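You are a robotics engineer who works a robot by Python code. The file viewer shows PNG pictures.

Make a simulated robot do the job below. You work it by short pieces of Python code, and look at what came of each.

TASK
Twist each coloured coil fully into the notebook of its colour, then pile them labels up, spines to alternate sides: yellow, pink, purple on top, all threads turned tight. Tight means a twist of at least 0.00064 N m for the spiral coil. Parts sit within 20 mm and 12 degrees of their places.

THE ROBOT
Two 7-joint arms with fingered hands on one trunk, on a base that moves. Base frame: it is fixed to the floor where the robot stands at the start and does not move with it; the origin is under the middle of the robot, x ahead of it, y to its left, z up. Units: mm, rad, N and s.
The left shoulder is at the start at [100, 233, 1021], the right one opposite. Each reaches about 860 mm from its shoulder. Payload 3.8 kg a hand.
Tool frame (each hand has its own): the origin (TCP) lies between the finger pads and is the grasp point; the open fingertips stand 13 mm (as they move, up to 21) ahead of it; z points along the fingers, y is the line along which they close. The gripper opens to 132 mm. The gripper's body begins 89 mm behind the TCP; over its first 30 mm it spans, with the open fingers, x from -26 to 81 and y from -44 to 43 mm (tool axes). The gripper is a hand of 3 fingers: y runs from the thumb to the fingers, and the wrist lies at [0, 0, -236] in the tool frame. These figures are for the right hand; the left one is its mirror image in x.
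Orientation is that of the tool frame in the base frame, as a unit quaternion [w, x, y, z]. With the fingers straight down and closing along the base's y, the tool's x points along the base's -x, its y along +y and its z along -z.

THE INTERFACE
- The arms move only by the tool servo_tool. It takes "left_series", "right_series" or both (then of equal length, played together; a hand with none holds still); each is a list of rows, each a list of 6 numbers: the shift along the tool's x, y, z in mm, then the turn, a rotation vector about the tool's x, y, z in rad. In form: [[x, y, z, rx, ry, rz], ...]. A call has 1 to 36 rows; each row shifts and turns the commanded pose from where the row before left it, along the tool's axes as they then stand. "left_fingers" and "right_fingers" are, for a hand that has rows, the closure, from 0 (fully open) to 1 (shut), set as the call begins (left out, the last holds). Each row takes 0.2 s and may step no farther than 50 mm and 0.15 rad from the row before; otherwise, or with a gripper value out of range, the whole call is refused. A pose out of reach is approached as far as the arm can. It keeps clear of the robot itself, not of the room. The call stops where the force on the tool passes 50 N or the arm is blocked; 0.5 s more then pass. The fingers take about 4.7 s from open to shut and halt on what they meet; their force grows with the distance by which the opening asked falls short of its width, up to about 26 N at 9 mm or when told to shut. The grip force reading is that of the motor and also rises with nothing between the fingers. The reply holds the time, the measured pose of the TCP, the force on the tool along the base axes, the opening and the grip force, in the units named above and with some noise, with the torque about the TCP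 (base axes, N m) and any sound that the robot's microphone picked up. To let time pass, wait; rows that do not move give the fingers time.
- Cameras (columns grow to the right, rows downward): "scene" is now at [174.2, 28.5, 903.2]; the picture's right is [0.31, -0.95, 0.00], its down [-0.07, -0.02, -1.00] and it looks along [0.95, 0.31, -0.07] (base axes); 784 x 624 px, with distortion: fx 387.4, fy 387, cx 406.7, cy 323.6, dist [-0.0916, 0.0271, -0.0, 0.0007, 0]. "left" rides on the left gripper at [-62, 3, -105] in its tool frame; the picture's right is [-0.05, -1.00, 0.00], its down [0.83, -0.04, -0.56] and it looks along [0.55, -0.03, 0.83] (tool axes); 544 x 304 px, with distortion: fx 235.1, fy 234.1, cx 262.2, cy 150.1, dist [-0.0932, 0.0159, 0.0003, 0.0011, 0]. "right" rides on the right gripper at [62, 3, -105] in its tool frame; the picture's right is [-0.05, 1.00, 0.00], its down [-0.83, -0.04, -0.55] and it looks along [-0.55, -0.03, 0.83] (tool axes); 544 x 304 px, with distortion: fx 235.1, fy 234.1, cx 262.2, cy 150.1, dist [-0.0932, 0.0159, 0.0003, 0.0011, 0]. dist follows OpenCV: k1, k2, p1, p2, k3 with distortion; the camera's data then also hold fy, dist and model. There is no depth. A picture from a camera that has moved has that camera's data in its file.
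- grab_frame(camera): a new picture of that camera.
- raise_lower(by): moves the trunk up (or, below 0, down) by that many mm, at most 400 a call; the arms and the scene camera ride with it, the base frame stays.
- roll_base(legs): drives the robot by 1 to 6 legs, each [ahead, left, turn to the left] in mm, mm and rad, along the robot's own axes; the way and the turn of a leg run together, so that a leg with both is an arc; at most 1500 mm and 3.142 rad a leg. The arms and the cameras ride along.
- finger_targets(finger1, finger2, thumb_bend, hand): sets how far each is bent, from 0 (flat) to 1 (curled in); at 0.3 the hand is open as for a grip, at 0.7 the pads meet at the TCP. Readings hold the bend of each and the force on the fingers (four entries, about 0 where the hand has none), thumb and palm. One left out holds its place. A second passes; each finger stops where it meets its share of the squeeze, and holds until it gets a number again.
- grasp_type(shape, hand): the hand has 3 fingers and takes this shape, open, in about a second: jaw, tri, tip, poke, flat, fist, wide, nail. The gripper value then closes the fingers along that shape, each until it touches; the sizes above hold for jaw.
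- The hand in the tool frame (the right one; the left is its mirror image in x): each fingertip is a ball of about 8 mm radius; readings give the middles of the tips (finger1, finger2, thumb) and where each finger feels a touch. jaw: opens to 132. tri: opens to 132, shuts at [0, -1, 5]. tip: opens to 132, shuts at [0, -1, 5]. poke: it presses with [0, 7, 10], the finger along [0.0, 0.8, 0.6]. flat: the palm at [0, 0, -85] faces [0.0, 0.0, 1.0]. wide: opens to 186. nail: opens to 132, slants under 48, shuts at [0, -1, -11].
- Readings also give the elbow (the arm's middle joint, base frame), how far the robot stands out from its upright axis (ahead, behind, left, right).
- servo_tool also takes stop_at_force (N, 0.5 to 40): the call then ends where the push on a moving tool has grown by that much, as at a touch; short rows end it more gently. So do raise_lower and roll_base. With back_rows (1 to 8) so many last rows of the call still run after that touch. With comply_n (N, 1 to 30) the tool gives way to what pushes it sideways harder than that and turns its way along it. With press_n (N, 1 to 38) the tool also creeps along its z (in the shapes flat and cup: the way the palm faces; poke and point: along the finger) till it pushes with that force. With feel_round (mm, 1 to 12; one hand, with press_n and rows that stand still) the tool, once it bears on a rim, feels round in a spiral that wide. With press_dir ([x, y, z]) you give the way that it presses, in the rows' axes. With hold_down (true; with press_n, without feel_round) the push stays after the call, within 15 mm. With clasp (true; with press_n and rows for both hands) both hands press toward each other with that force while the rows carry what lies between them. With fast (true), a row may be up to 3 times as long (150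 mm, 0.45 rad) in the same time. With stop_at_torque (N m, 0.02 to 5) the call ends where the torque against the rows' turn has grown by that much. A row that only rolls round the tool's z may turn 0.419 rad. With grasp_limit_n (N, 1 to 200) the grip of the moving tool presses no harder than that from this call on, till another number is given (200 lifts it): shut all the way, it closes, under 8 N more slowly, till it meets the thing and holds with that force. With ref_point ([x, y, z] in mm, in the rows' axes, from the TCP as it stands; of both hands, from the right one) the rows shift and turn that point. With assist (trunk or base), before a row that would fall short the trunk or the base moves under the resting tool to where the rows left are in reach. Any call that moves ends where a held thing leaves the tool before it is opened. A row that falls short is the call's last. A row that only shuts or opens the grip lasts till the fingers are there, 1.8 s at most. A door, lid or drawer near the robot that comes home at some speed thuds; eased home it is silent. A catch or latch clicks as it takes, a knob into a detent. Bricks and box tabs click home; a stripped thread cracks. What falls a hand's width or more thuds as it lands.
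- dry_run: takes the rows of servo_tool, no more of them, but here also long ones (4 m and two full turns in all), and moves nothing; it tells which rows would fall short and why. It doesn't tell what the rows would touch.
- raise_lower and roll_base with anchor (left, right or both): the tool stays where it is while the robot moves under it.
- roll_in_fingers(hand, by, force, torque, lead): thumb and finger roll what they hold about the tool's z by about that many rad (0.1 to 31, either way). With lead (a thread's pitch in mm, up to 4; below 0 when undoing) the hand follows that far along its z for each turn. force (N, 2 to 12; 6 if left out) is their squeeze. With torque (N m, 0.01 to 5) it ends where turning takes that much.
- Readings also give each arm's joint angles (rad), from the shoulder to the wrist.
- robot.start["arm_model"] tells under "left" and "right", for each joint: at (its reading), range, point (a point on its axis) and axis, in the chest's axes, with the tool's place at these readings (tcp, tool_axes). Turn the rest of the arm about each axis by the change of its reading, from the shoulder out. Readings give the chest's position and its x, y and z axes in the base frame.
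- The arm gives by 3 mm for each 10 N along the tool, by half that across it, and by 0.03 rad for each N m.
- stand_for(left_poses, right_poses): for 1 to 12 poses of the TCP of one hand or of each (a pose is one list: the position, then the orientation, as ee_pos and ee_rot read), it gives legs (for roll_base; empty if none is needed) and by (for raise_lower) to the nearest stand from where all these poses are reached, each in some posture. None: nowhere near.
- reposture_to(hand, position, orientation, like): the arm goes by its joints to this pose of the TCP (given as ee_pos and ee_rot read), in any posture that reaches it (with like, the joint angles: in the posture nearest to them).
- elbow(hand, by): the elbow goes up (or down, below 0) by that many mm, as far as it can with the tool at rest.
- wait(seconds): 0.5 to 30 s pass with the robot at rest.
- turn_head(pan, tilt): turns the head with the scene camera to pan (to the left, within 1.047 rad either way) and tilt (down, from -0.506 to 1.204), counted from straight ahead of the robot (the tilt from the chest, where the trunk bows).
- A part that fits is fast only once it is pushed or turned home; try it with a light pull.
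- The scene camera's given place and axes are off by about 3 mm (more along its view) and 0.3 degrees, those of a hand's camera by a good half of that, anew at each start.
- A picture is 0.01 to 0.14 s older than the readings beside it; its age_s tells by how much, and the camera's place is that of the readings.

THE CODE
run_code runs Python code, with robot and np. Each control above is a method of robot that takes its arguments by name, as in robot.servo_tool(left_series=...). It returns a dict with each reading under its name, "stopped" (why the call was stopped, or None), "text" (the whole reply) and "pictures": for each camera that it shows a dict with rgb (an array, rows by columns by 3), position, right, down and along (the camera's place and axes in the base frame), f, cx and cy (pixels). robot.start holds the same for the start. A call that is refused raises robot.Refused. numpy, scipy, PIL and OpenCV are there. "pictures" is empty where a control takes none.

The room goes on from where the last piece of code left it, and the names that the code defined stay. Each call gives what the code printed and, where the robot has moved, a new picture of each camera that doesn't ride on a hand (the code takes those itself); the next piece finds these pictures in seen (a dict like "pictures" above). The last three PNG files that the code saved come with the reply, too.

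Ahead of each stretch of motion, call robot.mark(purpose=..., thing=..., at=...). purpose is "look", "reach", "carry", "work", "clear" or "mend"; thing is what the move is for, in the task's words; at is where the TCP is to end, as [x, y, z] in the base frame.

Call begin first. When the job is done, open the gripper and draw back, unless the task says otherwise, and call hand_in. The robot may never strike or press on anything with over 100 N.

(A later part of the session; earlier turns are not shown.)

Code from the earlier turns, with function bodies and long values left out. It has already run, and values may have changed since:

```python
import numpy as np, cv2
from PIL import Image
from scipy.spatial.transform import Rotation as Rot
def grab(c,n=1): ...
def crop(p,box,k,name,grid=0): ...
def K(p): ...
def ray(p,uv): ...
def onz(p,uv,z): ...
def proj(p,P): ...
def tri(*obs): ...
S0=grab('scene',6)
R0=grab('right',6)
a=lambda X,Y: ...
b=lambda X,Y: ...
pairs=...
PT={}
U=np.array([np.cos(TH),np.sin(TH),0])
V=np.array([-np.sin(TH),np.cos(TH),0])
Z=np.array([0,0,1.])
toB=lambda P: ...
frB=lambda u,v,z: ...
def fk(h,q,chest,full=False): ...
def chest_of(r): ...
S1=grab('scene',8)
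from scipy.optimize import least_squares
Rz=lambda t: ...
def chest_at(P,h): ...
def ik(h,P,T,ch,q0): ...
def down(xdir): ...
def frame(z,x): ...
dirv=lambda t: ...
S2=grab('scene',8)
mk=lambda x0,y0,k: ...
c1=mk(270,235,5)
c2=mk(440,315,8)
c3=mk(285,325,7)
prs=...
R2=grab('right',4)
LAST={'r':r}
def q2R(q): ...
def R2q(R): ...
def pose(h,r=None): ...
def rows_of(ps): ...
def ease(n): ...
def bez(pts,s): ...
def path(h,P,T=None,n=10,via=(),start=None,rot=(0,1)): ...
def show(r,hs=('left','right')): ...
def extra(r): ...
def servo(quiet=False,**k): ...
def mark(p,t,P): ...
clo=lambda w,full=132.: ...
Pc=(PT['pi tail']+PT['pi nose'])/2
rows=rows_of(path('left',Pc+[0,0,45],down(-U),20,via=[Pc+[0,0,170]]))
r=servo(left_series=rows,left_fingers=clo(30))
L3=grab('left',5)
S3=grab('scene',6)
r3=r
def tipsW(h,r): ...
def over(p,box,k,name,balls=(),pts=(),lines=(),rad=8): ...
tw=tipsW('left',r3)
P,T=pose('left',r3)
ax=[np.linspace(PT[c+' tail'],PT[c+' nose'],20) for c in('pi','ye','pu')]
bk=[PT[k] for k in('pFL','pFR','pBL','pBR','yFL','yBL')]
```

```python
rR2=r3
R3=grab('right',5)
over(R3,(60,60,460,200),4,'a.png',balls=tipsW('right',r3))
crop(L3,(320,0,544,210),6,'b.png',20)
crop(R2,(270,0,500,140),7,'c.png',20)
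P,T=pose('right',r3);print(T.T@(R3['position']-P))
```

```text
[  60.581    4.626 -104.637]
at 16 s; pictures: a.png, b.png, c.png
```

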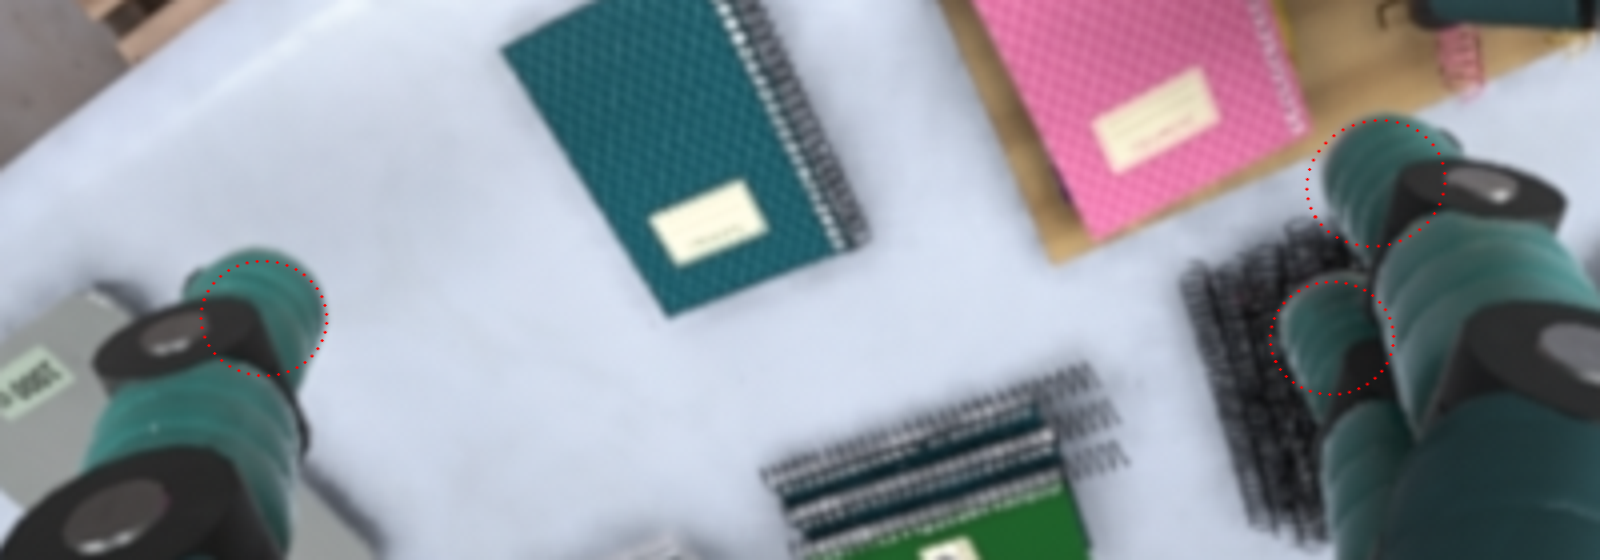

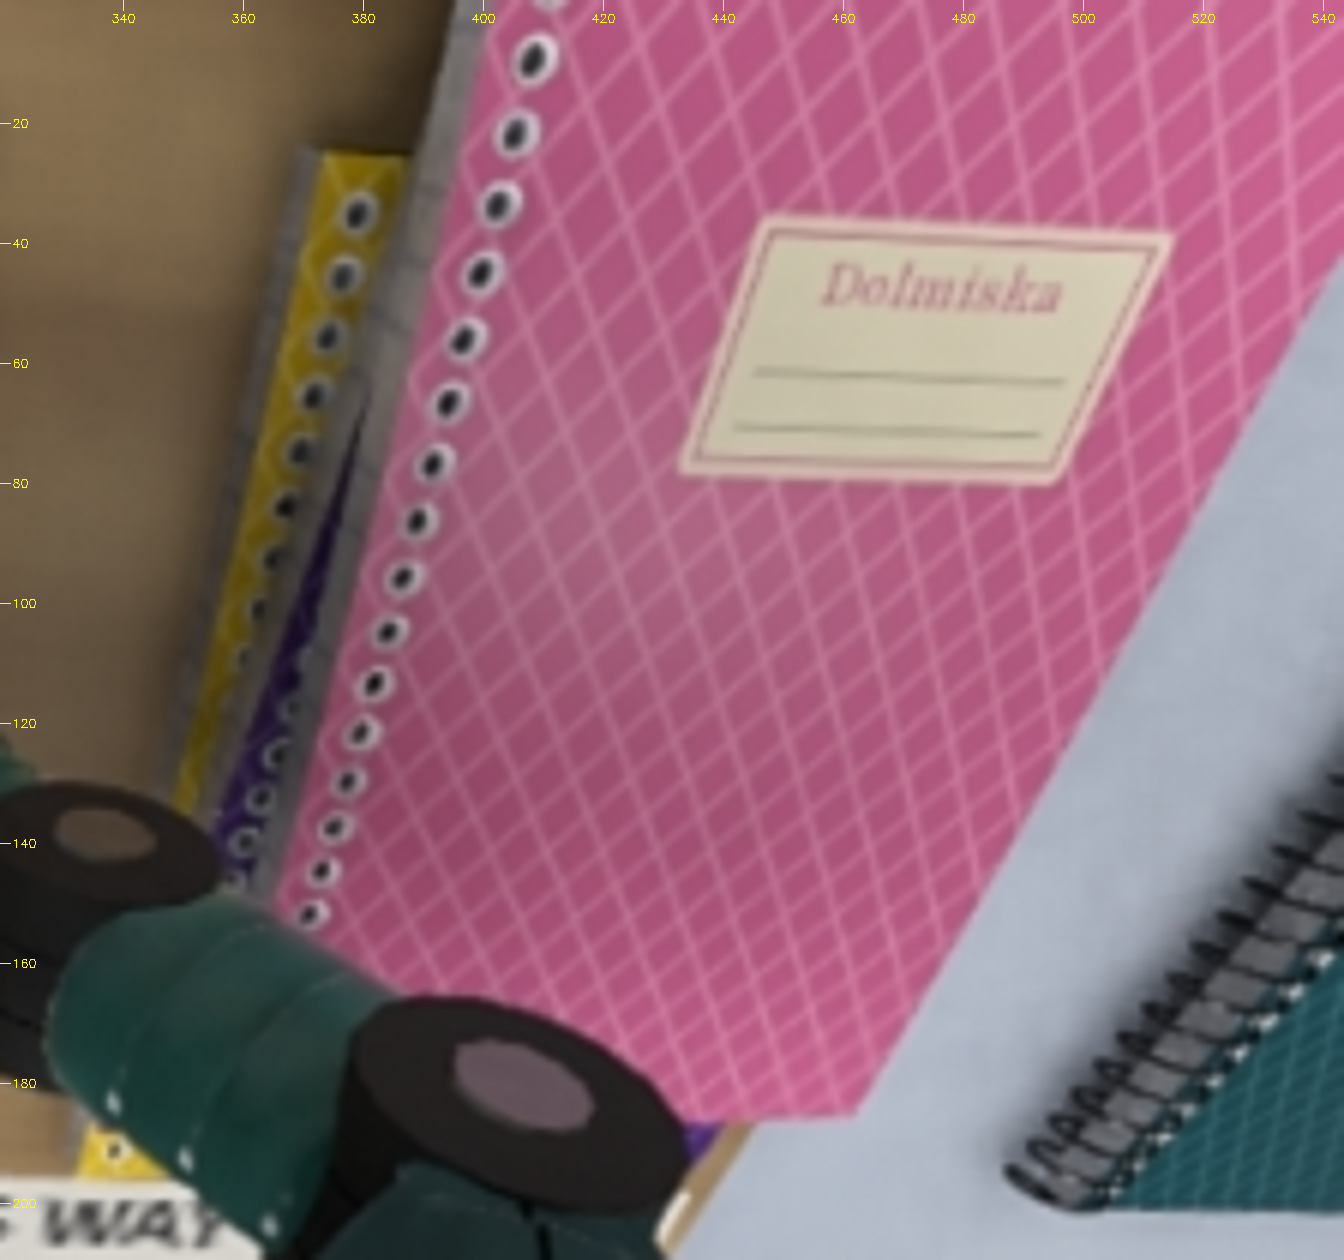

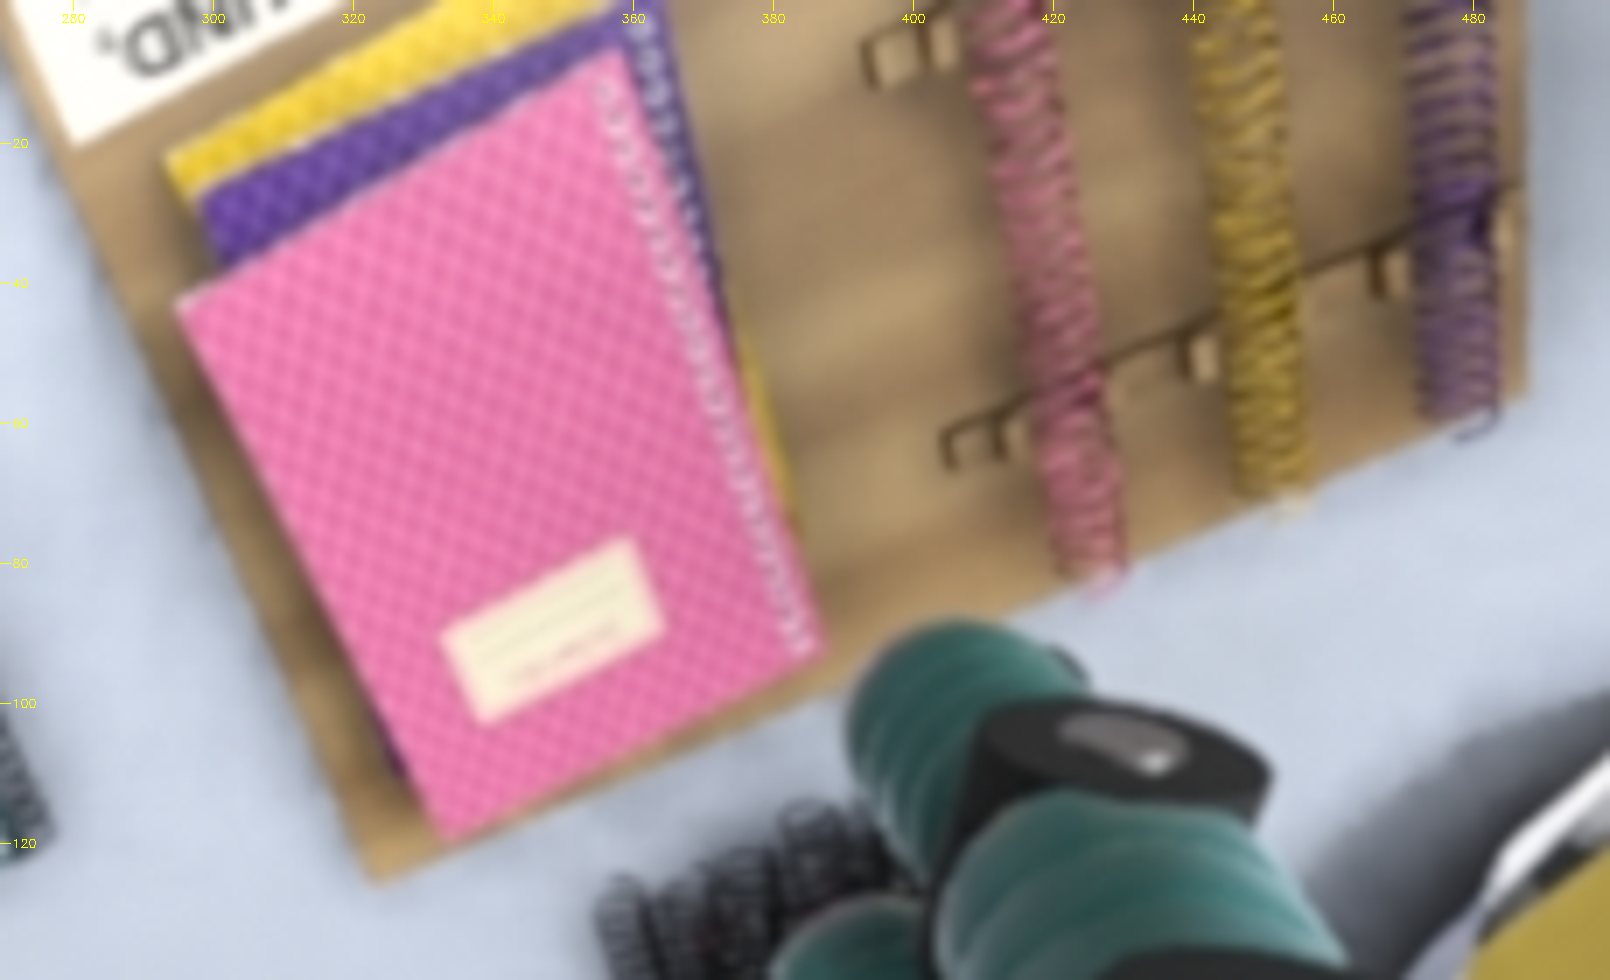

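```python
def cor(p,c):
    q=dict(p);M=np.stack([p['right'],p['down'],p['along']],1)
    u_,_,vt=np.linalg.svd(M);M=u_@vt
    q['position']=p['position']+M@c[:3];M=M@Rot.from_rotvec(c[3:]).as_matrix()
    q['right'],q['down'],q['along']=M.T;return q
IM={'S0':(S0,'scene'),'S1':(S1,'scene'),'S2':(S2,'scene'),'S3':(S3,'scene'),'R0':(R0,'right'),'R2':(R2,'right'),'R3':(R3,'right'),'L3':(L3,'left')}
OBS=[];KN={}
def ob(im,n,uv,sg=.4): OBS.append((im,n,np.array(uv,float),sg))
for n,k in [('FL','FL'),('FR','FR'),('BL','BL'),('pFR','pinkbook FR'),('gFR','green FR'),('gBR','green BR')]:
    ob('S0',n,a(*pairs[k][0]),.6);ob('R0',n,b(*pairs[k][1]),.7)
for k,(u,v) in prs.items(): ob('S1',k,c1(*u),.5);ob('S2',k,c2(*v))
for k,u,v in [('FL',(416,766),(296.3,564.5)),('FR',(1338,375),(664.5,478)),('BL',(47,330),c3(90,243))]: ob('S1',k,c1(*u),.6);ob('S2',k,v,.8)
c4=mk(590,325,8);ob('S2','gFR',c4(1440,707));ob('S2','gBR',c4(638,98));ob('S1','gFR',c1(1567,202));ob('S1','gBR',c1(1262,71))
c5=mk(320,0,6);c6=mk(270,0,7)
for n,s1,s2,l,rr in [('lTL',(719,151),(382,229),(760,212),(667,629)),('lTR',(826,118),(660,175),(1177,233),(483,728)),('lBR',(875,143),(757,272),(1058,486),(438,635)),('lBL',(768,178),(465,332),(676,473),(631,535))]:
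    ob('S1',n,c1(*s1),.5);ob('S2',n,c2(*s2));ob('L3',n,c5(*l));ob('R2',n,c6(*rr))
ob('L3','pFR',c5(856,1117));ob('L3','yBL',c5(322,153));ob('L3','yFL',c5(76,1179));ob('L3','yh21',c5(357,215),.3);ob('S2','yh21',c2(160,364),.3);ob('L3','yh0',c5(115,1151),.3);ob('S2','yh0',c2(609,1077),.3)
for n,uv in [('pFL',(619,50)),('pFR',(177,311)),('pBR',(449,844)),('pBL',(828,653)),('yFR',(163,159)),('uFR',(196,198)),('BL',(1528,396))]: ob('R2',n,c6(*uv),.5)
c7=mk(335,295,10);c8=mk(180,0,6);c9=mk(60,60,4)
for i,(u,v) in enumerate([((476,612),(243,667)),((523,763),(253,893)),((986,608),(767,806))]):
    KN['t3L%d'%i]=tw[i];ob('S3','t3L%d'%i,c7(*u));ob('L3','t3L%d'%i,c8(*v),.6)
twR=tipsW('right',r3)
for i,dv in enumerate([(14,-6),(9,-9),(-4,-10)]):
    KN['t3R%d'%i]=twR[i];ob('R3','t3R%d'%i,proj(R3,twR[i])[0]+np.array(dv)/4,.7)
CAL={c:np.zeros(6) for c in('scene','left','right')}
def BA():
    names=sorted({o[1] for o in OBS});ims=list(IM);cams=list(CAL)
    X0=[KN[n] if n in KN else tri(*[(IM[i][0],uv) for i,m,uv,_ in OBS if m==n])[0] for n in names]
    grp={i:[(names.index(m),uv,sg) for j,m,uv,sg in OBS if j==i] for i in ims}
    def f(x):
        C=x[:18].reshape(3,6);E=x[18:18+6*len(ims)].reshape(-1,6);X=x[18+6*len(ims):].reshape(-1,3);res=[]
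        for k,i in enumerate(ims):
            g=grp[i]
            if not g: continue
            p=cor(IM[i][0],C[cams.index(IM[i][1])]+E[k])
            res.append(((proj(p,X[[t[0] for t in g]])-np.array([t[1] for t in g]))/np.array([t[2] for t in g])[:,None]).ravel())
        res.append((C/np.array([[4,4,6,.006,.006,.006],[2,2,3,.004,.004,.004],[2,2,3,.004,.004,.004]])).ravel())
        res.append((E/np.array([.3,.3,.3,.001,.001,.001])).ravel())
        for n in KN: res.append((X[names.index(n)]-KN[n])/.4)
        for l in(['pFL','pFR','pBL','pBR','lTL','lTR','lBL','lBR'],['yFL','yFR','yBL','yh0','yh21'],['FL','FR','BL','yFLb'],['uFL','uFR']):
            z=X[[names.index(n) for n in l],2];res.append((z-z.mean())/.2)
        return np.concatenate(res)
    o=least_squares(f,np.r_[np.zeros(18+6*len(ims)),np.ravel(X0)],x_scale='jac',loss='soft_l1')
    for k,c in enumerate(cams): CAL[c]=o.x[6*k:6*k+6]
    print('rms',np.sqrt(np.mean(o.fun**2)),'max',np.abs(o.fun).max());print({c:np.round(v,4).tolist() for c,v in CAL.items()})
    return dict(zip(names,o.x[18+6*len(ims):].reshape(-1,3)))
W=BA()
for n,X in W.items(): print(n,X,toB(X))
for h,p in(('left',L3),('right',R3)):
    P,T=pose(h,r3);print(h,T.T@(cor(p,CAL[h])['position']-P))
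```

```text
rms 0.46388004365667035 max 2.0909267163222824
{'scene': [6.1945, -1.5612, -1.7822, 0.0003, 0.0004, 0.0004], 'left': [0.2049, 1.9658, -0.7273, -0.0029, 0.0004, -0.0034], 'right': [-0.478, 0.5693, 1.5828, -0.0034, -0.0009, 0.0011]}
BL [645.309 330.256 767.347] [238.464  -4.694 767.347]
FL [486.979 149.857 767.265] [ -1.561  -4.804 767.265]
FR [711.244 -47.431 767.368] [  -1.768 -303.497  767.368]
gBR [962.961 -27.592 767.289] [ 179.265 -479.514  767.289]
gFR [ 862.186 -131.266  766.95 ] [  34.867 -472.225  766.95 ]
lBL [760.795 131.965 789.261] [ 165.712 -222.325  789.261]
lBR [797.594 103.602 789.277] [ 168.689 -268.69   789.277]
lTL [776.645 152.697 789.213] [ 191.748 -220.55   789.213]
lTR [813.405 124.627 789.27 ] [ 194.92  -266.693  789.27 ]
pBL [766.295 191.887 789.258] [ 214.36  -186.91   789.258]
pBR [843.907 132.639 789.234] [ 221.07  -284.32   789.234]
pFL [677.903  76.421 789.237] [  69.275 -196.708  789.237]
pFR [756.029  16.952 789.143] [  76.159 -294.651  789.143]
t3L0 [652.907 205.276 821.985] [149.584 -92.886 821.985]
t3L1 [637.411 187.601 821.747] [126.078 -92.91  821.747]
t3L2 [680.876 165.862 822.896] [ 138.432 -139.912  822.896]
t3R0 [ 733.542   35.527 1047.077] [  75.273 -265.498 1047.077]
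t3R1 [ 754.858   45.216 1046.462] [  96.62  -275.118 1046.462]
t3R2 [ 805.355  -95.341 1047.534] [  24.349 -405.82  1047.534]
uFL [664.808  80.275 781.739] [  63.528 -184.326  781.739]
uFR [734.914  12.2   781.709] [  58.653 -281.924  781.709]
yBL [746.913 178.878 775.098] [ 191.795 -180.934  775.098]
yFL [654.968  66.43  775.069] [  46.632 -186.071  775.069]
yFLb [656.57   66.241 767.348] [  47.547 -187.399  767.348]
yFR [730.845   4.627 775.039] [  50.278 -283.865  775.039]
yh0 [662.537  67.932 775.015] [  52.756 -190.766  775.015]
yh21 [747.259 171.058 775.02 ] [ 186.147 -186.355  775.02 ]
left [ -63.146    3.532 -106.586]
right [  59.256    4.078 -103.635]
at 16 s; pictures: none, as the robot has not moved
```

```python
from scipy.ndimage import map_coordinates,gaussian_filter
from scipy.optimize import minimize
def G(c,n=5):
    raw=grab(c,n);p=cor(raw,CAL[c]);p['raw']=raw;return p
def cscore(p,col):
    A=p['rgb'].astype(float);R_,G_,B_=A[...,0],A[...,1],A[...,2];S_=R_+G_+B_+30
    if col=='pi': m=(R_-1.7*G_+.7*B_)/S_
    elif col=='pu': m=(.5*R_+.5*B_-G_)/S_
    else: m=(.5*R_+.5*G_-B_)/S_
    return m
def helix(A,d,ph,rad,t,pitch=6.35):
    d=d/np.linalg.norm(d);e1=Z-d*(d@Z);e1/=np.linalg.norm(e1);e2=np.cross(d,e1);an=ph+2*np.pi*t/pitch
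    return A+np.outer(t,d)+rad*(np.outer(np.cos(an),e1)+np.outer(np.sin(an),e2))
def samp(m,uv): return map_coordinates(m,[uv[:,1],uv[:,0]],order=1,mode='nearest')
def fit_helix(views,col,A,B,rad=None,pitch=6.35,ph0=None):
    # views: (pic,[t ranges])
    d0=(B-A)/np.linalg.norm(B-A);L=np.linalg.norm(B-A);e1=Z-d0*(d0@Z);e1/=np.linalg.norm(e1);e2=np.cross(d0,e1)
    ts=[np.concatenate([np.arange(a_,b_,.13) for a_,b_ in rg]) for _,rg in views]
    def un(x): 
        A_=A+x[0]*e1+x[1]*e2;B_=B+x[2]*e1+x[3]*e2;return A_,(B_-A_)/np.linalg.norm(B_-A_),x[4],rad or x[5],pitch or x[6]/20
    def f(x,ms):
        A_,d,ph,r_,pt=un(x);return -sum(samp(m,proj(p,helix(A_,d,ph,r_,t,pt))).mean() for m,(p,_),t in zip(ms,views,ts))
    raw=[cscore(p,col) for p,_ in views];best=None
    x=minimize(lambda y:f(np.r_[y,0,6,127],[gaussian_filter(m,3) for m in raw] if 0 else MS),np.zeros(4),method='Powell',options=dict(xtol=.05,ftol=1e-4)).x if (MS:=[gaussian_filter(m,3) for m in raw]) and ph0 is None else np.zeros(4)
    if np.abs(x).max()>12: x=np.zeros(4)
    ms=[gaussian_filter(m,.6) for m in raw]
    for ph in ([ph0] if ph0 is not None else np.arange(0,6.28,1.05)):
        x0=np.r_[x,ph,7.3,127]
        o=minimize(f,x0,args=(ms,),method='Nelder-Mead',options=dict(initial_simplex=np.vstack([x0,x0+np.eye(7)*.5]),xatol=.01,fatol=1e-6,maxfev=700))
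        if best is None or o.fun<best.fun: best=o
    return un(best.x),best.fun
S2c=cor(S2,CAL['scene']);S1c=cor(S1,CAL['scene']);L3c=cor(L3,CAL['left'])
CO={}
for col,v0,rg in [('pi',-121,[(5,145)]),('ye',-76.5,[(92,145)]),('pu',-32.5,[(85,145)])]:
    res,sc=fit_helix([(S2c,[(3,160)]),(L3c,rg),(S1c,[(3,160)])],col,frB(48,v0,781),frB(227,v0,781),pitch=None)
    CO[col]=res;print(col,toB(res[0]),toB(res[0]+179*res[1]),res[2:],sc)
hl=[helix(*CO[c][:4],np.arange(0,179,.2),CO[c][4]) for c in CO]
over(S2c,(300,440,460,500),9,'a.png',lines=hl);over(S2c,(300,325,420,375),12,'b.png',lines=hl);over(L3c,(100,0,320,215),5,'c.png',lines=hl)
```

```text
pi [  48.    -120.152  782.092] [ 226.993 -121.069  780.856] (np.float64(3.934134622474046), np.float64(6.504453652490964), np.float64(6.361760431861481)) -0.5528499170678854
ye [ 48.    -76.08  782.152] [226.989 -76.658 780.251] (np.float64(4.582351046051266), np.float64(6.436610777321613), np.float64(6.393504198187193)) -0.7976000659197613
pu [ 48.    -31.749 782.672] [226.995 -32.455 781.525] (np.float64(3.8030991869084056), np.float64(6.554566821831568), np.float64(6.3598420244916225)) -0.30635633217270436
at 16 s; pictures: a.png, b.png, c.png
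```

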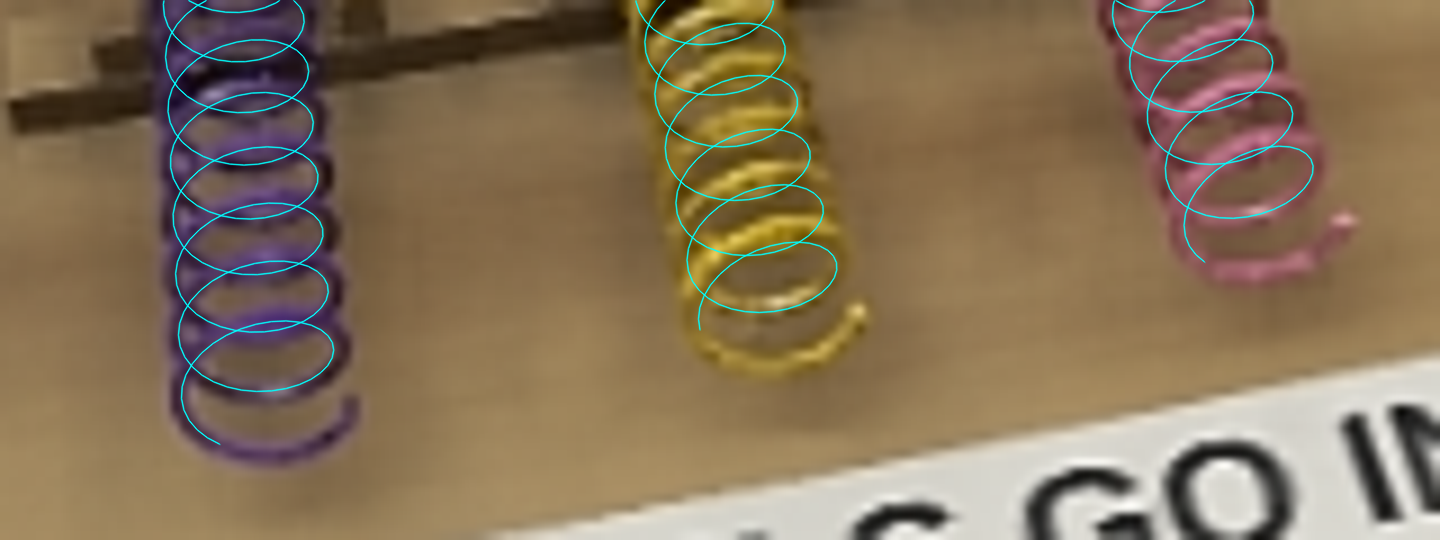

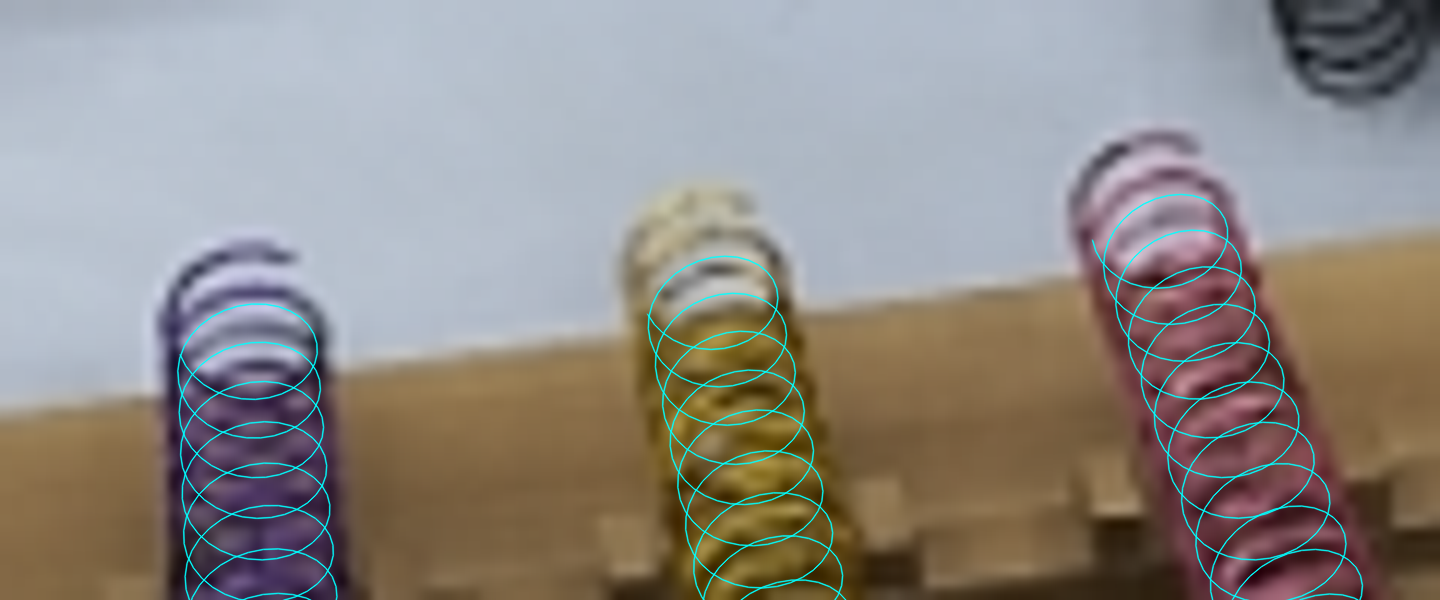

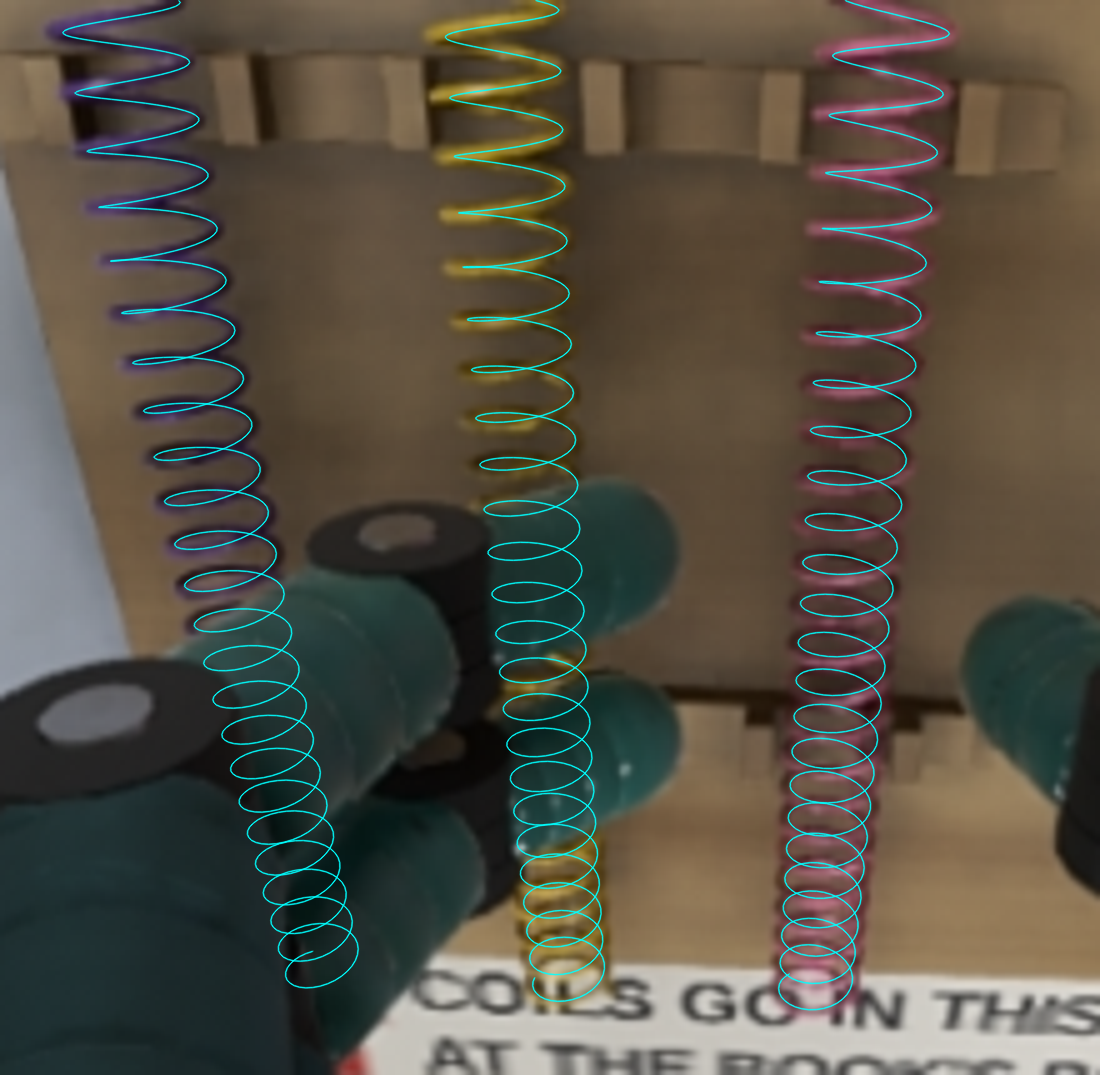

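```python
def fproj(p,P):
    P=P-p['position'];z=P@p['along'];x=P@p['right']/z;y=P@p['down']/z;k1,k2,p1,p2,_=p['dist'];r2=x*x+y*y;g=1+k1*r2+k2*r2*r2
    return np.stack([p['f']*(x*g+2*p1*x*y+p2*(r2+2*x*x))+p['cx'],p['fy']*(y*g+p1*(r2+2*y*y)+2*p2*x*y)+p['cy']],1),z
def render(p,H,box,sg):
    uv,z=fproj(p,H);w=np.linalg.norm(np.gradient(uv,axis=0),axis=1)*1.5*p['f']/z
    x=uv[:,0]-box[0];y=uv[:,1]-box[1];Wd,Hd=box[2]-box[0],box[3]-box[1]
    ok=(x>=0)&(y>=0)&(x<Wd-1)&(y<Hd-1);x,y,w=x[ok],y[ok],w[ok];i=x.astype(int);j=y.astype(int);fx=x-i;fy=y-j;n=Wd*Hd;k=j*Wd+i
    I=np.bincount(k,w*(1-fx)*(1-fy),n)+np.bincount(k+1,w*fx*(1-fy),n)+np.bincount(k+Wd,w*(1-fx)*fy,n)+np.bincount(k+Wd+1,w*fx*fy,n)
    return np.tanh(gaussian_filter(I.reshape(Hd,Wd),sg))
def fit_helix(views,A,B,rad=None,pitch=6.35,ph0=None,wid=12,offs=((0,0),)):
    d0=(B-A)/np.linalg.norm(B-A);L=np.linalg.norm(B-A);e1=Z-d0*(d0@Z);e1/=np.linalg.norm(e1);e2=np.cross(d0,e1);t=np.arange(0,L,.07)
    VV=[]
    for p,rg in views:
        M=np.zeros(p['rgb'].shape[:2],np.uint8)
        uv,z=fproj(p,A+np.outer(np.concatenate([np.arange(a_,b_,1.) for a_,b_ in rg]),d0))
        for q,zz in zip(uv,z): cv2.circle(M,(int(q[0]),int(q[1])),int(wid*p['f']/zz),1,-1)
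        ys,xs=np.nonzero(M);box=(max(xs.min()-8,0),max(ys.min()-8,0),min(xs.max()+9,M.shape[1]),min(ys.max()+9,M.shape[0]))
        M=M[box[1]:box[3],box[0]:box[2]]>0;I=p['rgb'][box[1]:box[3],box[0]:box[2]].astype(float)
        I=np.log(I+20);I=(I-gaussian_filter(I,(4,4,0)))[M];Q,_=np.linalg.qr(I-I.mean(0))
        VV.append((p,box,M,Q,float(np.hypot(.55,.45*p['f']/z.mean()))))
    def un(x):
        A_=A+x[0]*e1+x[1]*e2;B_=B+x[2]*e1+x[3]*e2;return A_,(B_-A_)/np.linalg.norm(B_-A_),float(x[4]%(2*np.pi)),rad or float(x[5]),pitch or float(x[6]/20)
    def cs(x):
        A_,d,ph,r_,pt=un(x);H=helix(A_,d,ph,r_,t,pt);out=[]
        for p,box,M,Q,sg in VV:
            I=render(p,H,box,sg);v=(I-gaussian_filter(I,4))[M];v-=v.mean();out.append(np.linalg.norm(Q.T@v)/(np.linalg.norm(v)+1e-9))
        return np.array(out)
    f=lambda x:-cs(x).sum()
    c=sorted([(f(x0),tuple(x0)) for o1 in offs for ph in([ph0] if ph0 is not None else np.arange(0,6.28,.5)) for x0 in [np.r_[o1,o1,ph,7.4,127]]])
    best=None
    for _,x0 in c[:3]:
        x0=np.array(x0);o=minimize(f,x0,method='Nelder-Mead',options=dict(initial_simplex=np.vstack([x0,x0+np.eye(7)*.7]),xatol=.02,fatol=1e-4,maxfev=450))
        if best is None or o.fun<best.fun: best=o
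    return un(best.x),cs(best.x)
import time;t0=time.time()
for col,v0,rg in [('pi',-120.5,[(5,145)]),('ye',-76.3,[(100,145)]),('pu',-32,[(95,145)])]:
    res,sc=fit_helix([(S2c,[(3,175)]),(L3c,rg),(S1c,[(3,175)])],frB(45,v0,783),frB(230,v0,783),pitch=None)
    CO[col]=res;print(col,toB(res[0]),toB(res[0]+185*res[1]),res[2:],sc)
print(time.time()-t0)
hl=[helix(*CO[c][:4],np.arange(0,183,.2),CO[c][4]) for c in CO]
over(S2c,(300,440,460,500),9,'a.png',lines=hl);over(S2c,(300,325,420,375),12,'b.png',lines=hl);over(L3c,(100,0,320,215),5,'c.png',lines=hl)
```

```text
pi [  45.    -120.087  782.554] [ 229.999 -120.638  782.112] (0.8455600192692152, 7.032091543694223, 6.361794195271091) [0.84  0.87  0.835]
ye [ 45.    -75.843 783.255] [229.99  -76.657 781.528] (1.287604655678504, 6.893719269919313, 6.382670363029767) [0.689 0.832 0.639]
pu [ 45.    -31.901 782.865] [229.998 -32.255 782.169] (1.0021967461579688, 7.056559659755692, 6.372860250734199) [0.863 0.932 0.873]
3.551339626312256
at 16 s; pictures: a.png, b.png, c.png
```

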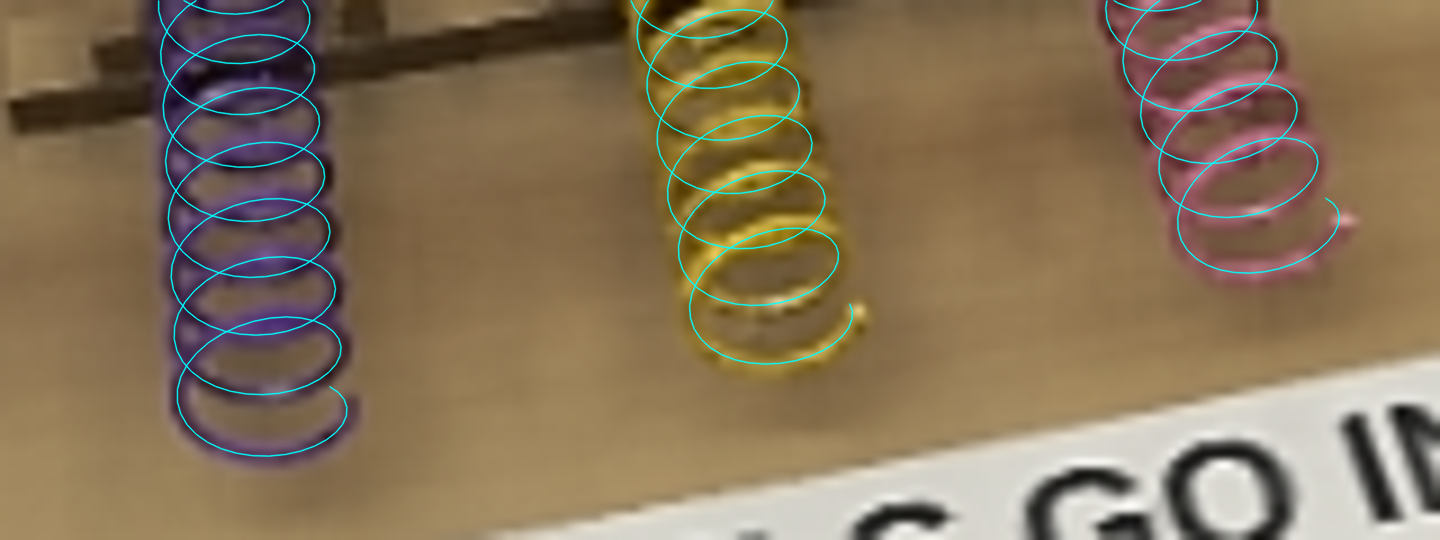

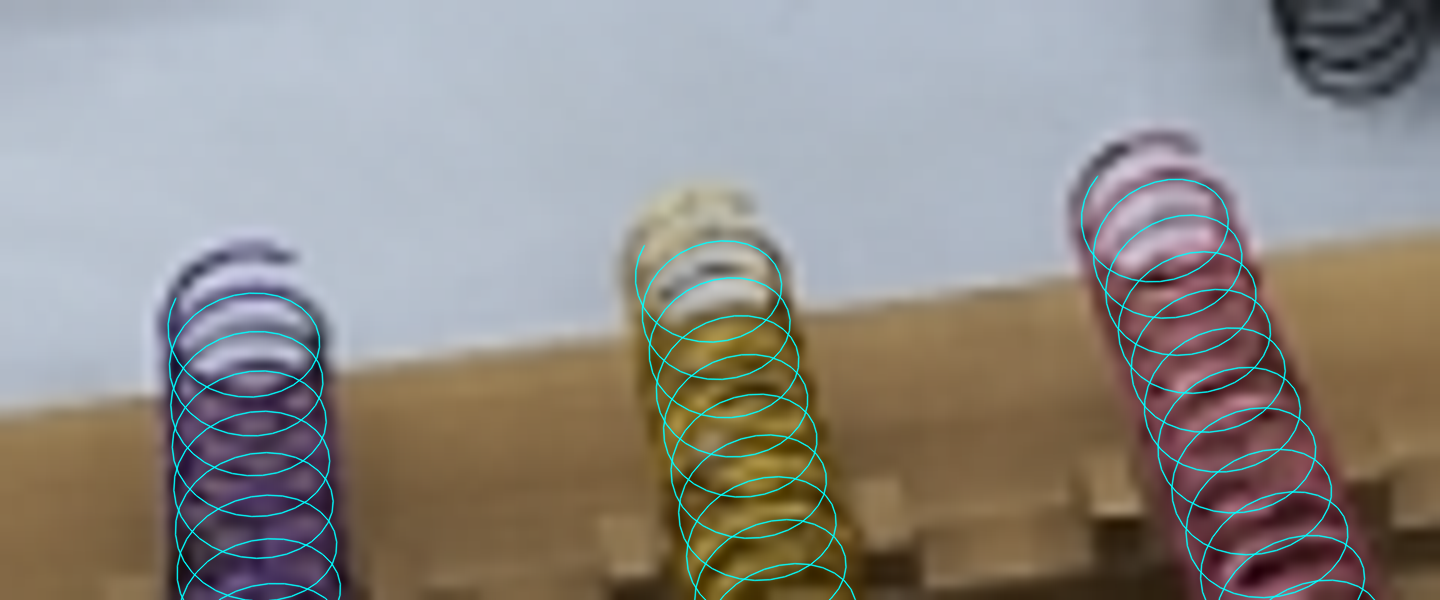

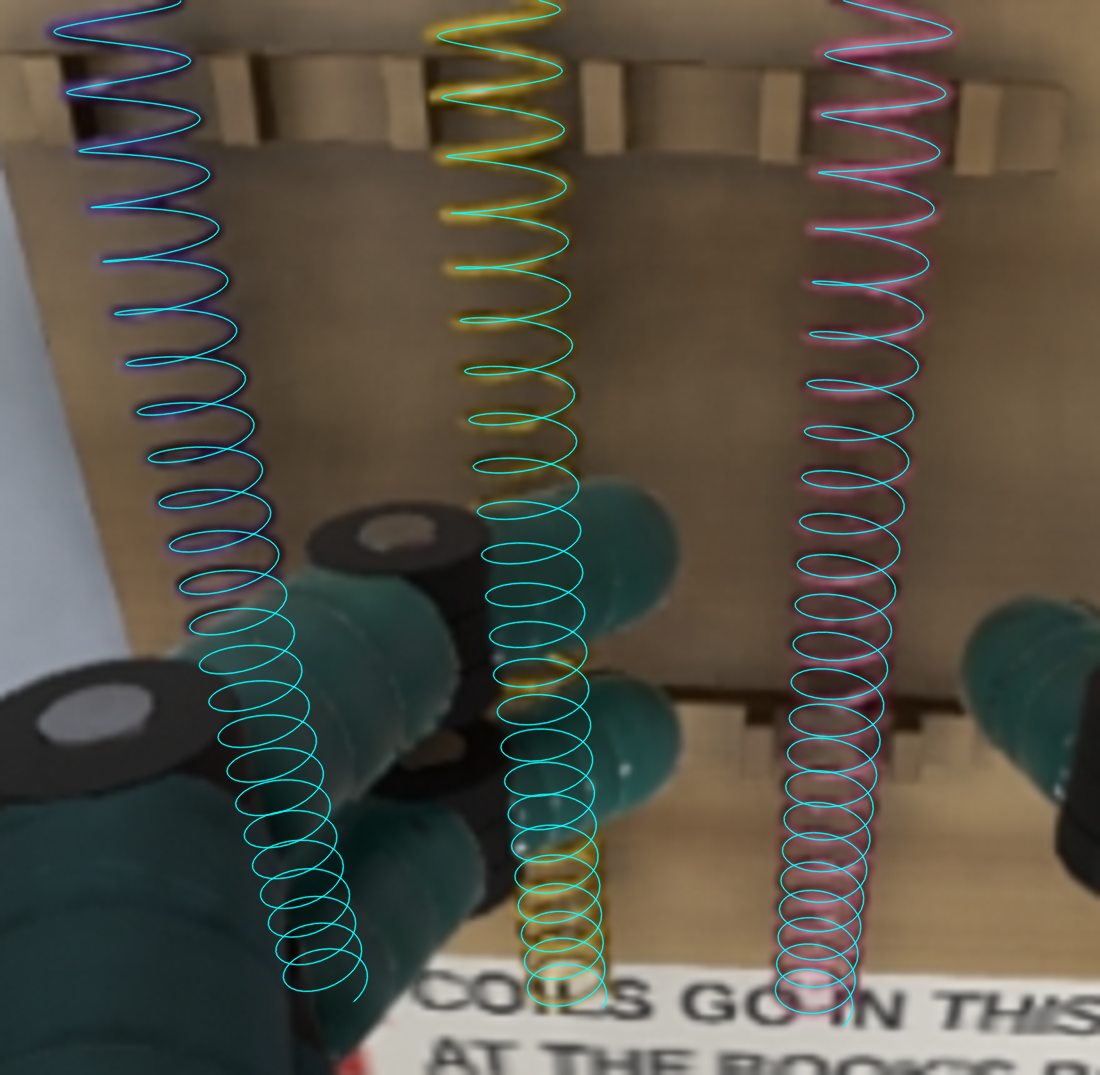

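```python
CL=183.5;CR=7.1
def coil_grasp(v,tilt):
    T=frame(-Z*np.cos(tilt)+V*np.sin(tilt),-U);return frB(139,v,782.3)-T@np.array([0,-.75,3.6]),T
Pg,Tg=coil_grasp(-120.4,0.21)
mark('reach','pink coil',Pg)
r=servo(left_series=rows_of(path('left',Pg,Tg,9,via=[Pg+[0,0,30],Pg+[0,0,20]],rot=(0,.7))),left_fingers=clo(24))
print(Pg,R2q(Tg))
L4=G('left');S4=G('scene')
crop(L4,(140,0,400,215),5,'a.png',50);crop(S4,(340,320,500,440),8,'b.png',20)
```

```text
t 18.2 stopped None
  left P [667.2, 181.2, 786.7] q [-0.046, -0.41, 0.906, 0.093] F [0.5, 0.2, 3.0] M [-0.02, 0.0, 0.02] open 24.2 grip 0.1 ff [0.1, 0.1, 0.1, 0.0, 2.4, 0.0] 
      tips [[-11.8, 19.6, 5.3], [12.4, 19.6, 4.6], [-0.4, -21.0, 3.6]] J [1.635, 0.482, -1.639, 1.272, -1.552, 1.381, -0.014]
  >> left_touch: [-, -, [-3.6, -23.1, 14.2]]
  >> left joints allow a turn about the tool's z of: [2.967, -2.967]
[666.605 179.155 785.977] [-0.04321417378383992, -0.4100499509104823, 0.9060212442986009, 0.09548339029436459]
at 18 s; pictures: scene, a.png, b.png
```

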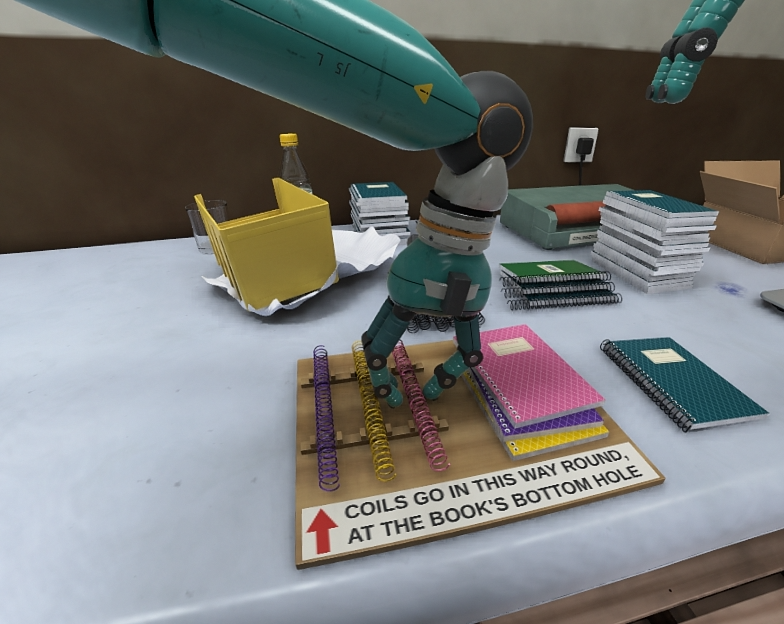

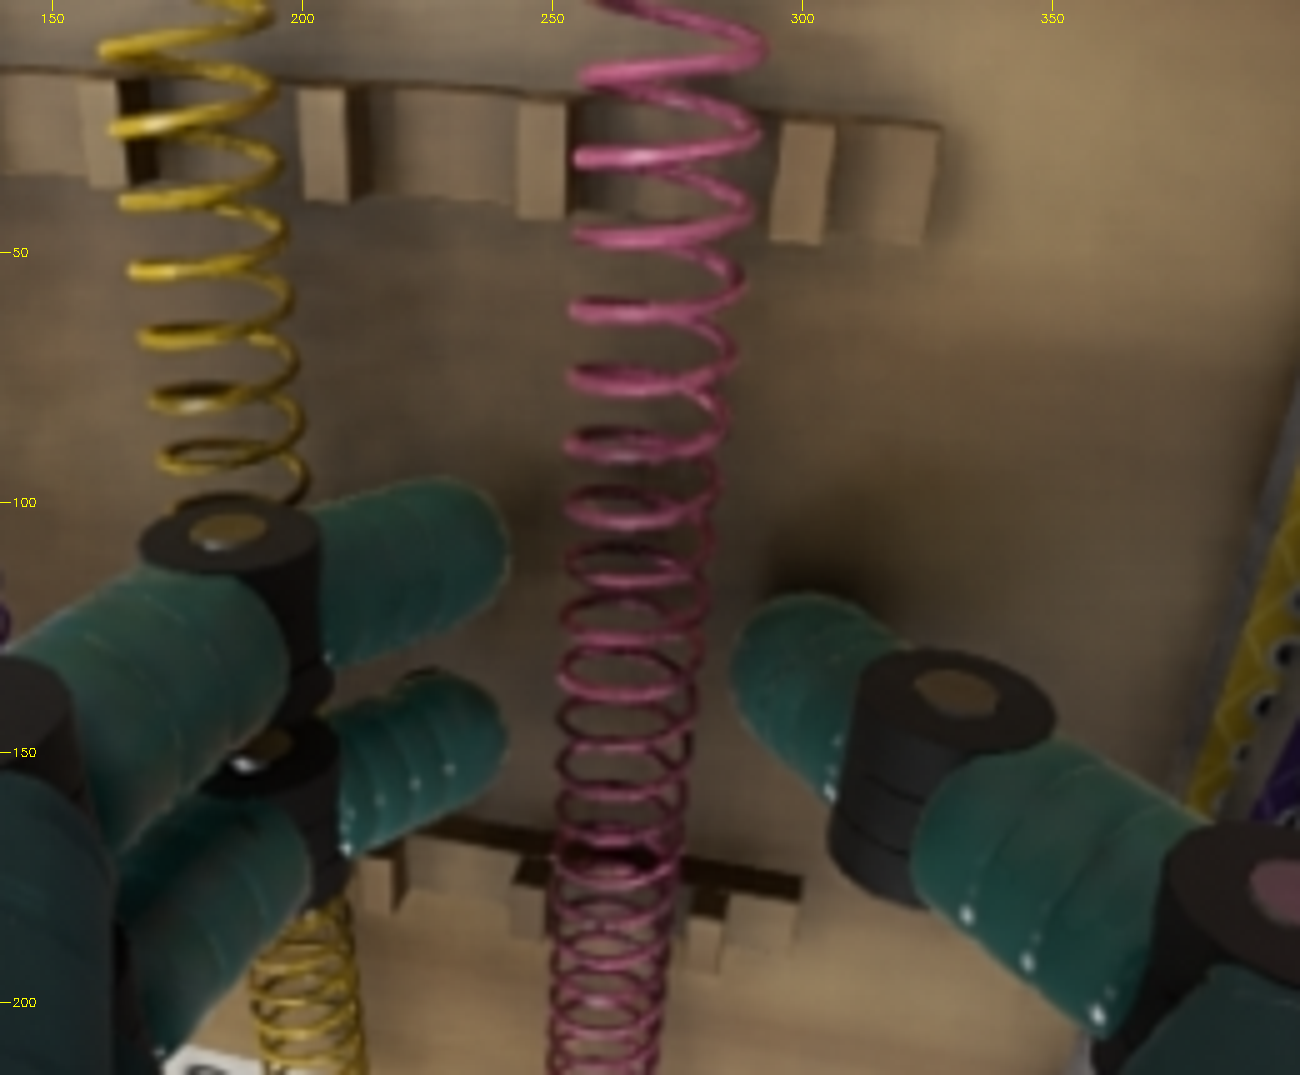

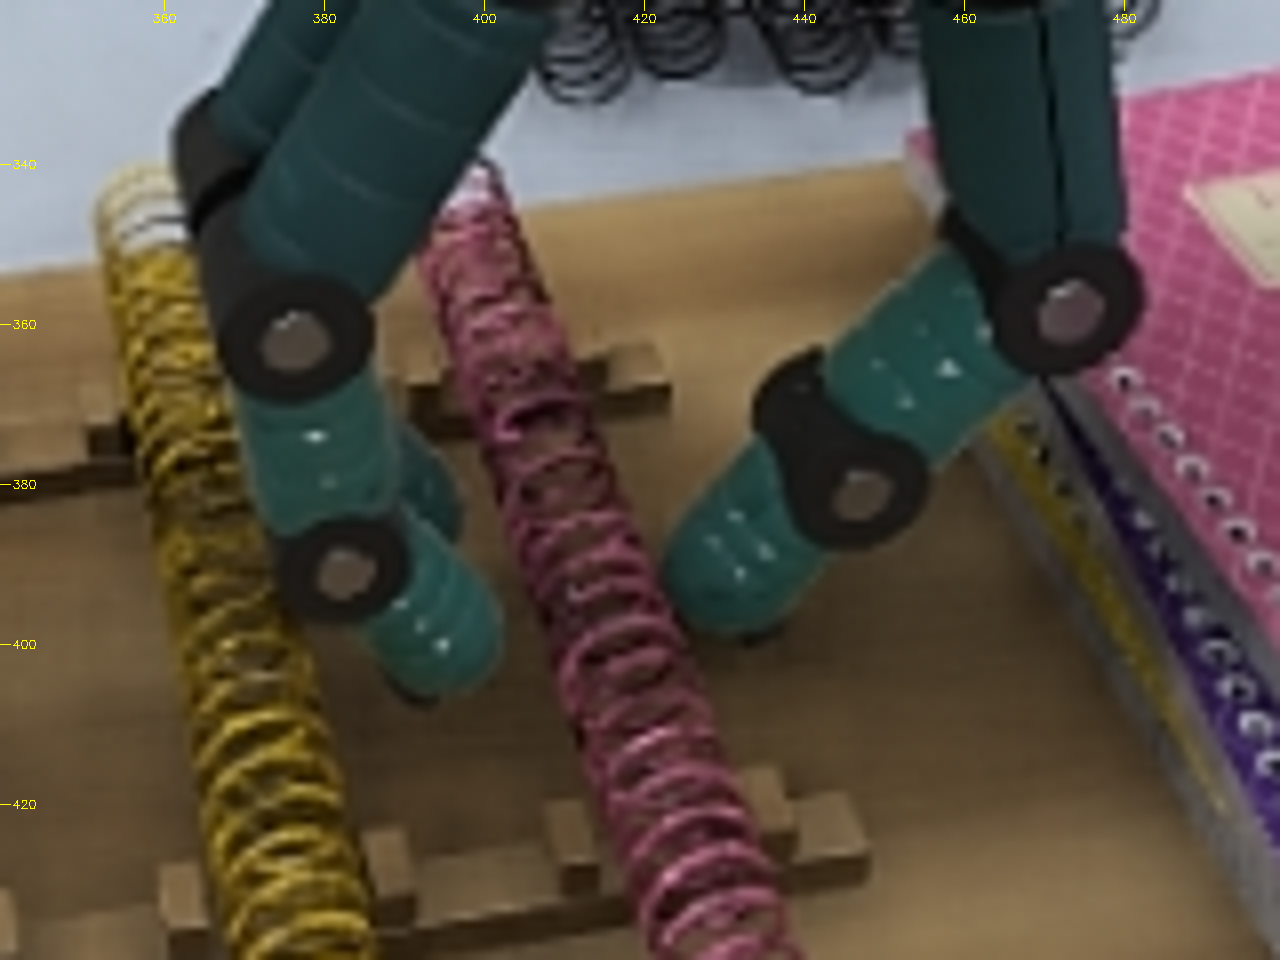

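```python
CMD={'left':(Pg+[0,2.1,-.7],down(-U)@pose('left',r3)[1].T@Tg),'right':pose('right')}
def adv(pz,rows):
    P,T=pz
    for w in rows: P=P+T@np.array(w[:3]);T=T@Rot.from_rotvec(w[3:]).as_matrix()
    return P,T
def servo(quiet=False,**k):
    r=robot.servo_tool(**k);LAST['r']=r
    for h in('left','right'):
        if h+'_series' in k:
            CMD[h]=adv(CMD[h],k[h+'_series'])
            if r['stopped'] or any(x in k for x in('press_n','comply_n')): CMD[h]=pose(h)
    if not quiet:
        hs=[h for h in('left','right') if h+'_series' in k];show(r,hs)
        for h in hs: print('  err',h,pose(h)[0]-CMD[h][0],Rot.from_matrix(pose(h)[1]@CMD[h][1].T).as_rotvec())
    return r
def rows(h,P,T=None,n=10,via=(),rot=(0,1),start=None): return rows_of(path(h,P,T,n,via,start or CMD[h],rot))
still=lambda n:[[0.]*6]*n
r=servo(left_series=[[0,-1,-1.5,0,0,0]]+still(5),left_fingers=1.0,grasp_limit_n=5)
```

```text
t 19.7 stopped None
  left P [666.7, 178.9, 787.4] q [-0.047, -0.409, 0.906, 0.094] F [-0.5, -0.5, -0.3] M [0.0, -0.02, 0.0] open 12.6 grip 4.9 ff [2.2, 2.4, 0.0, 0.1, 4.6, 0.1] 
      tips [[-12.2, 13.4, 4.9], [12.4, 12.9, 4.9], [0.0, -15.8, 3.8]] J [1.637, 0.478, -1.637, 1.269, -1.55, 1.384, -0.014]
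  >> left_mean force: [0.21, 0.14, 0.29]
  >> left_touch: [[-12.0, 6.5, 3.9], [11.9, 7.2, 3.1], [-0.5, -9.0, 5.6]]
  >> right_mean force: [0.04, -0.11, -0.09]
  >> left joints allow a turn about the tool's z of: [2.967, -2.967]
  err left [-0.885 -1.513  0.866] [-0.001 -0.001 -0.004]
at 20 s; pictures: scene
```

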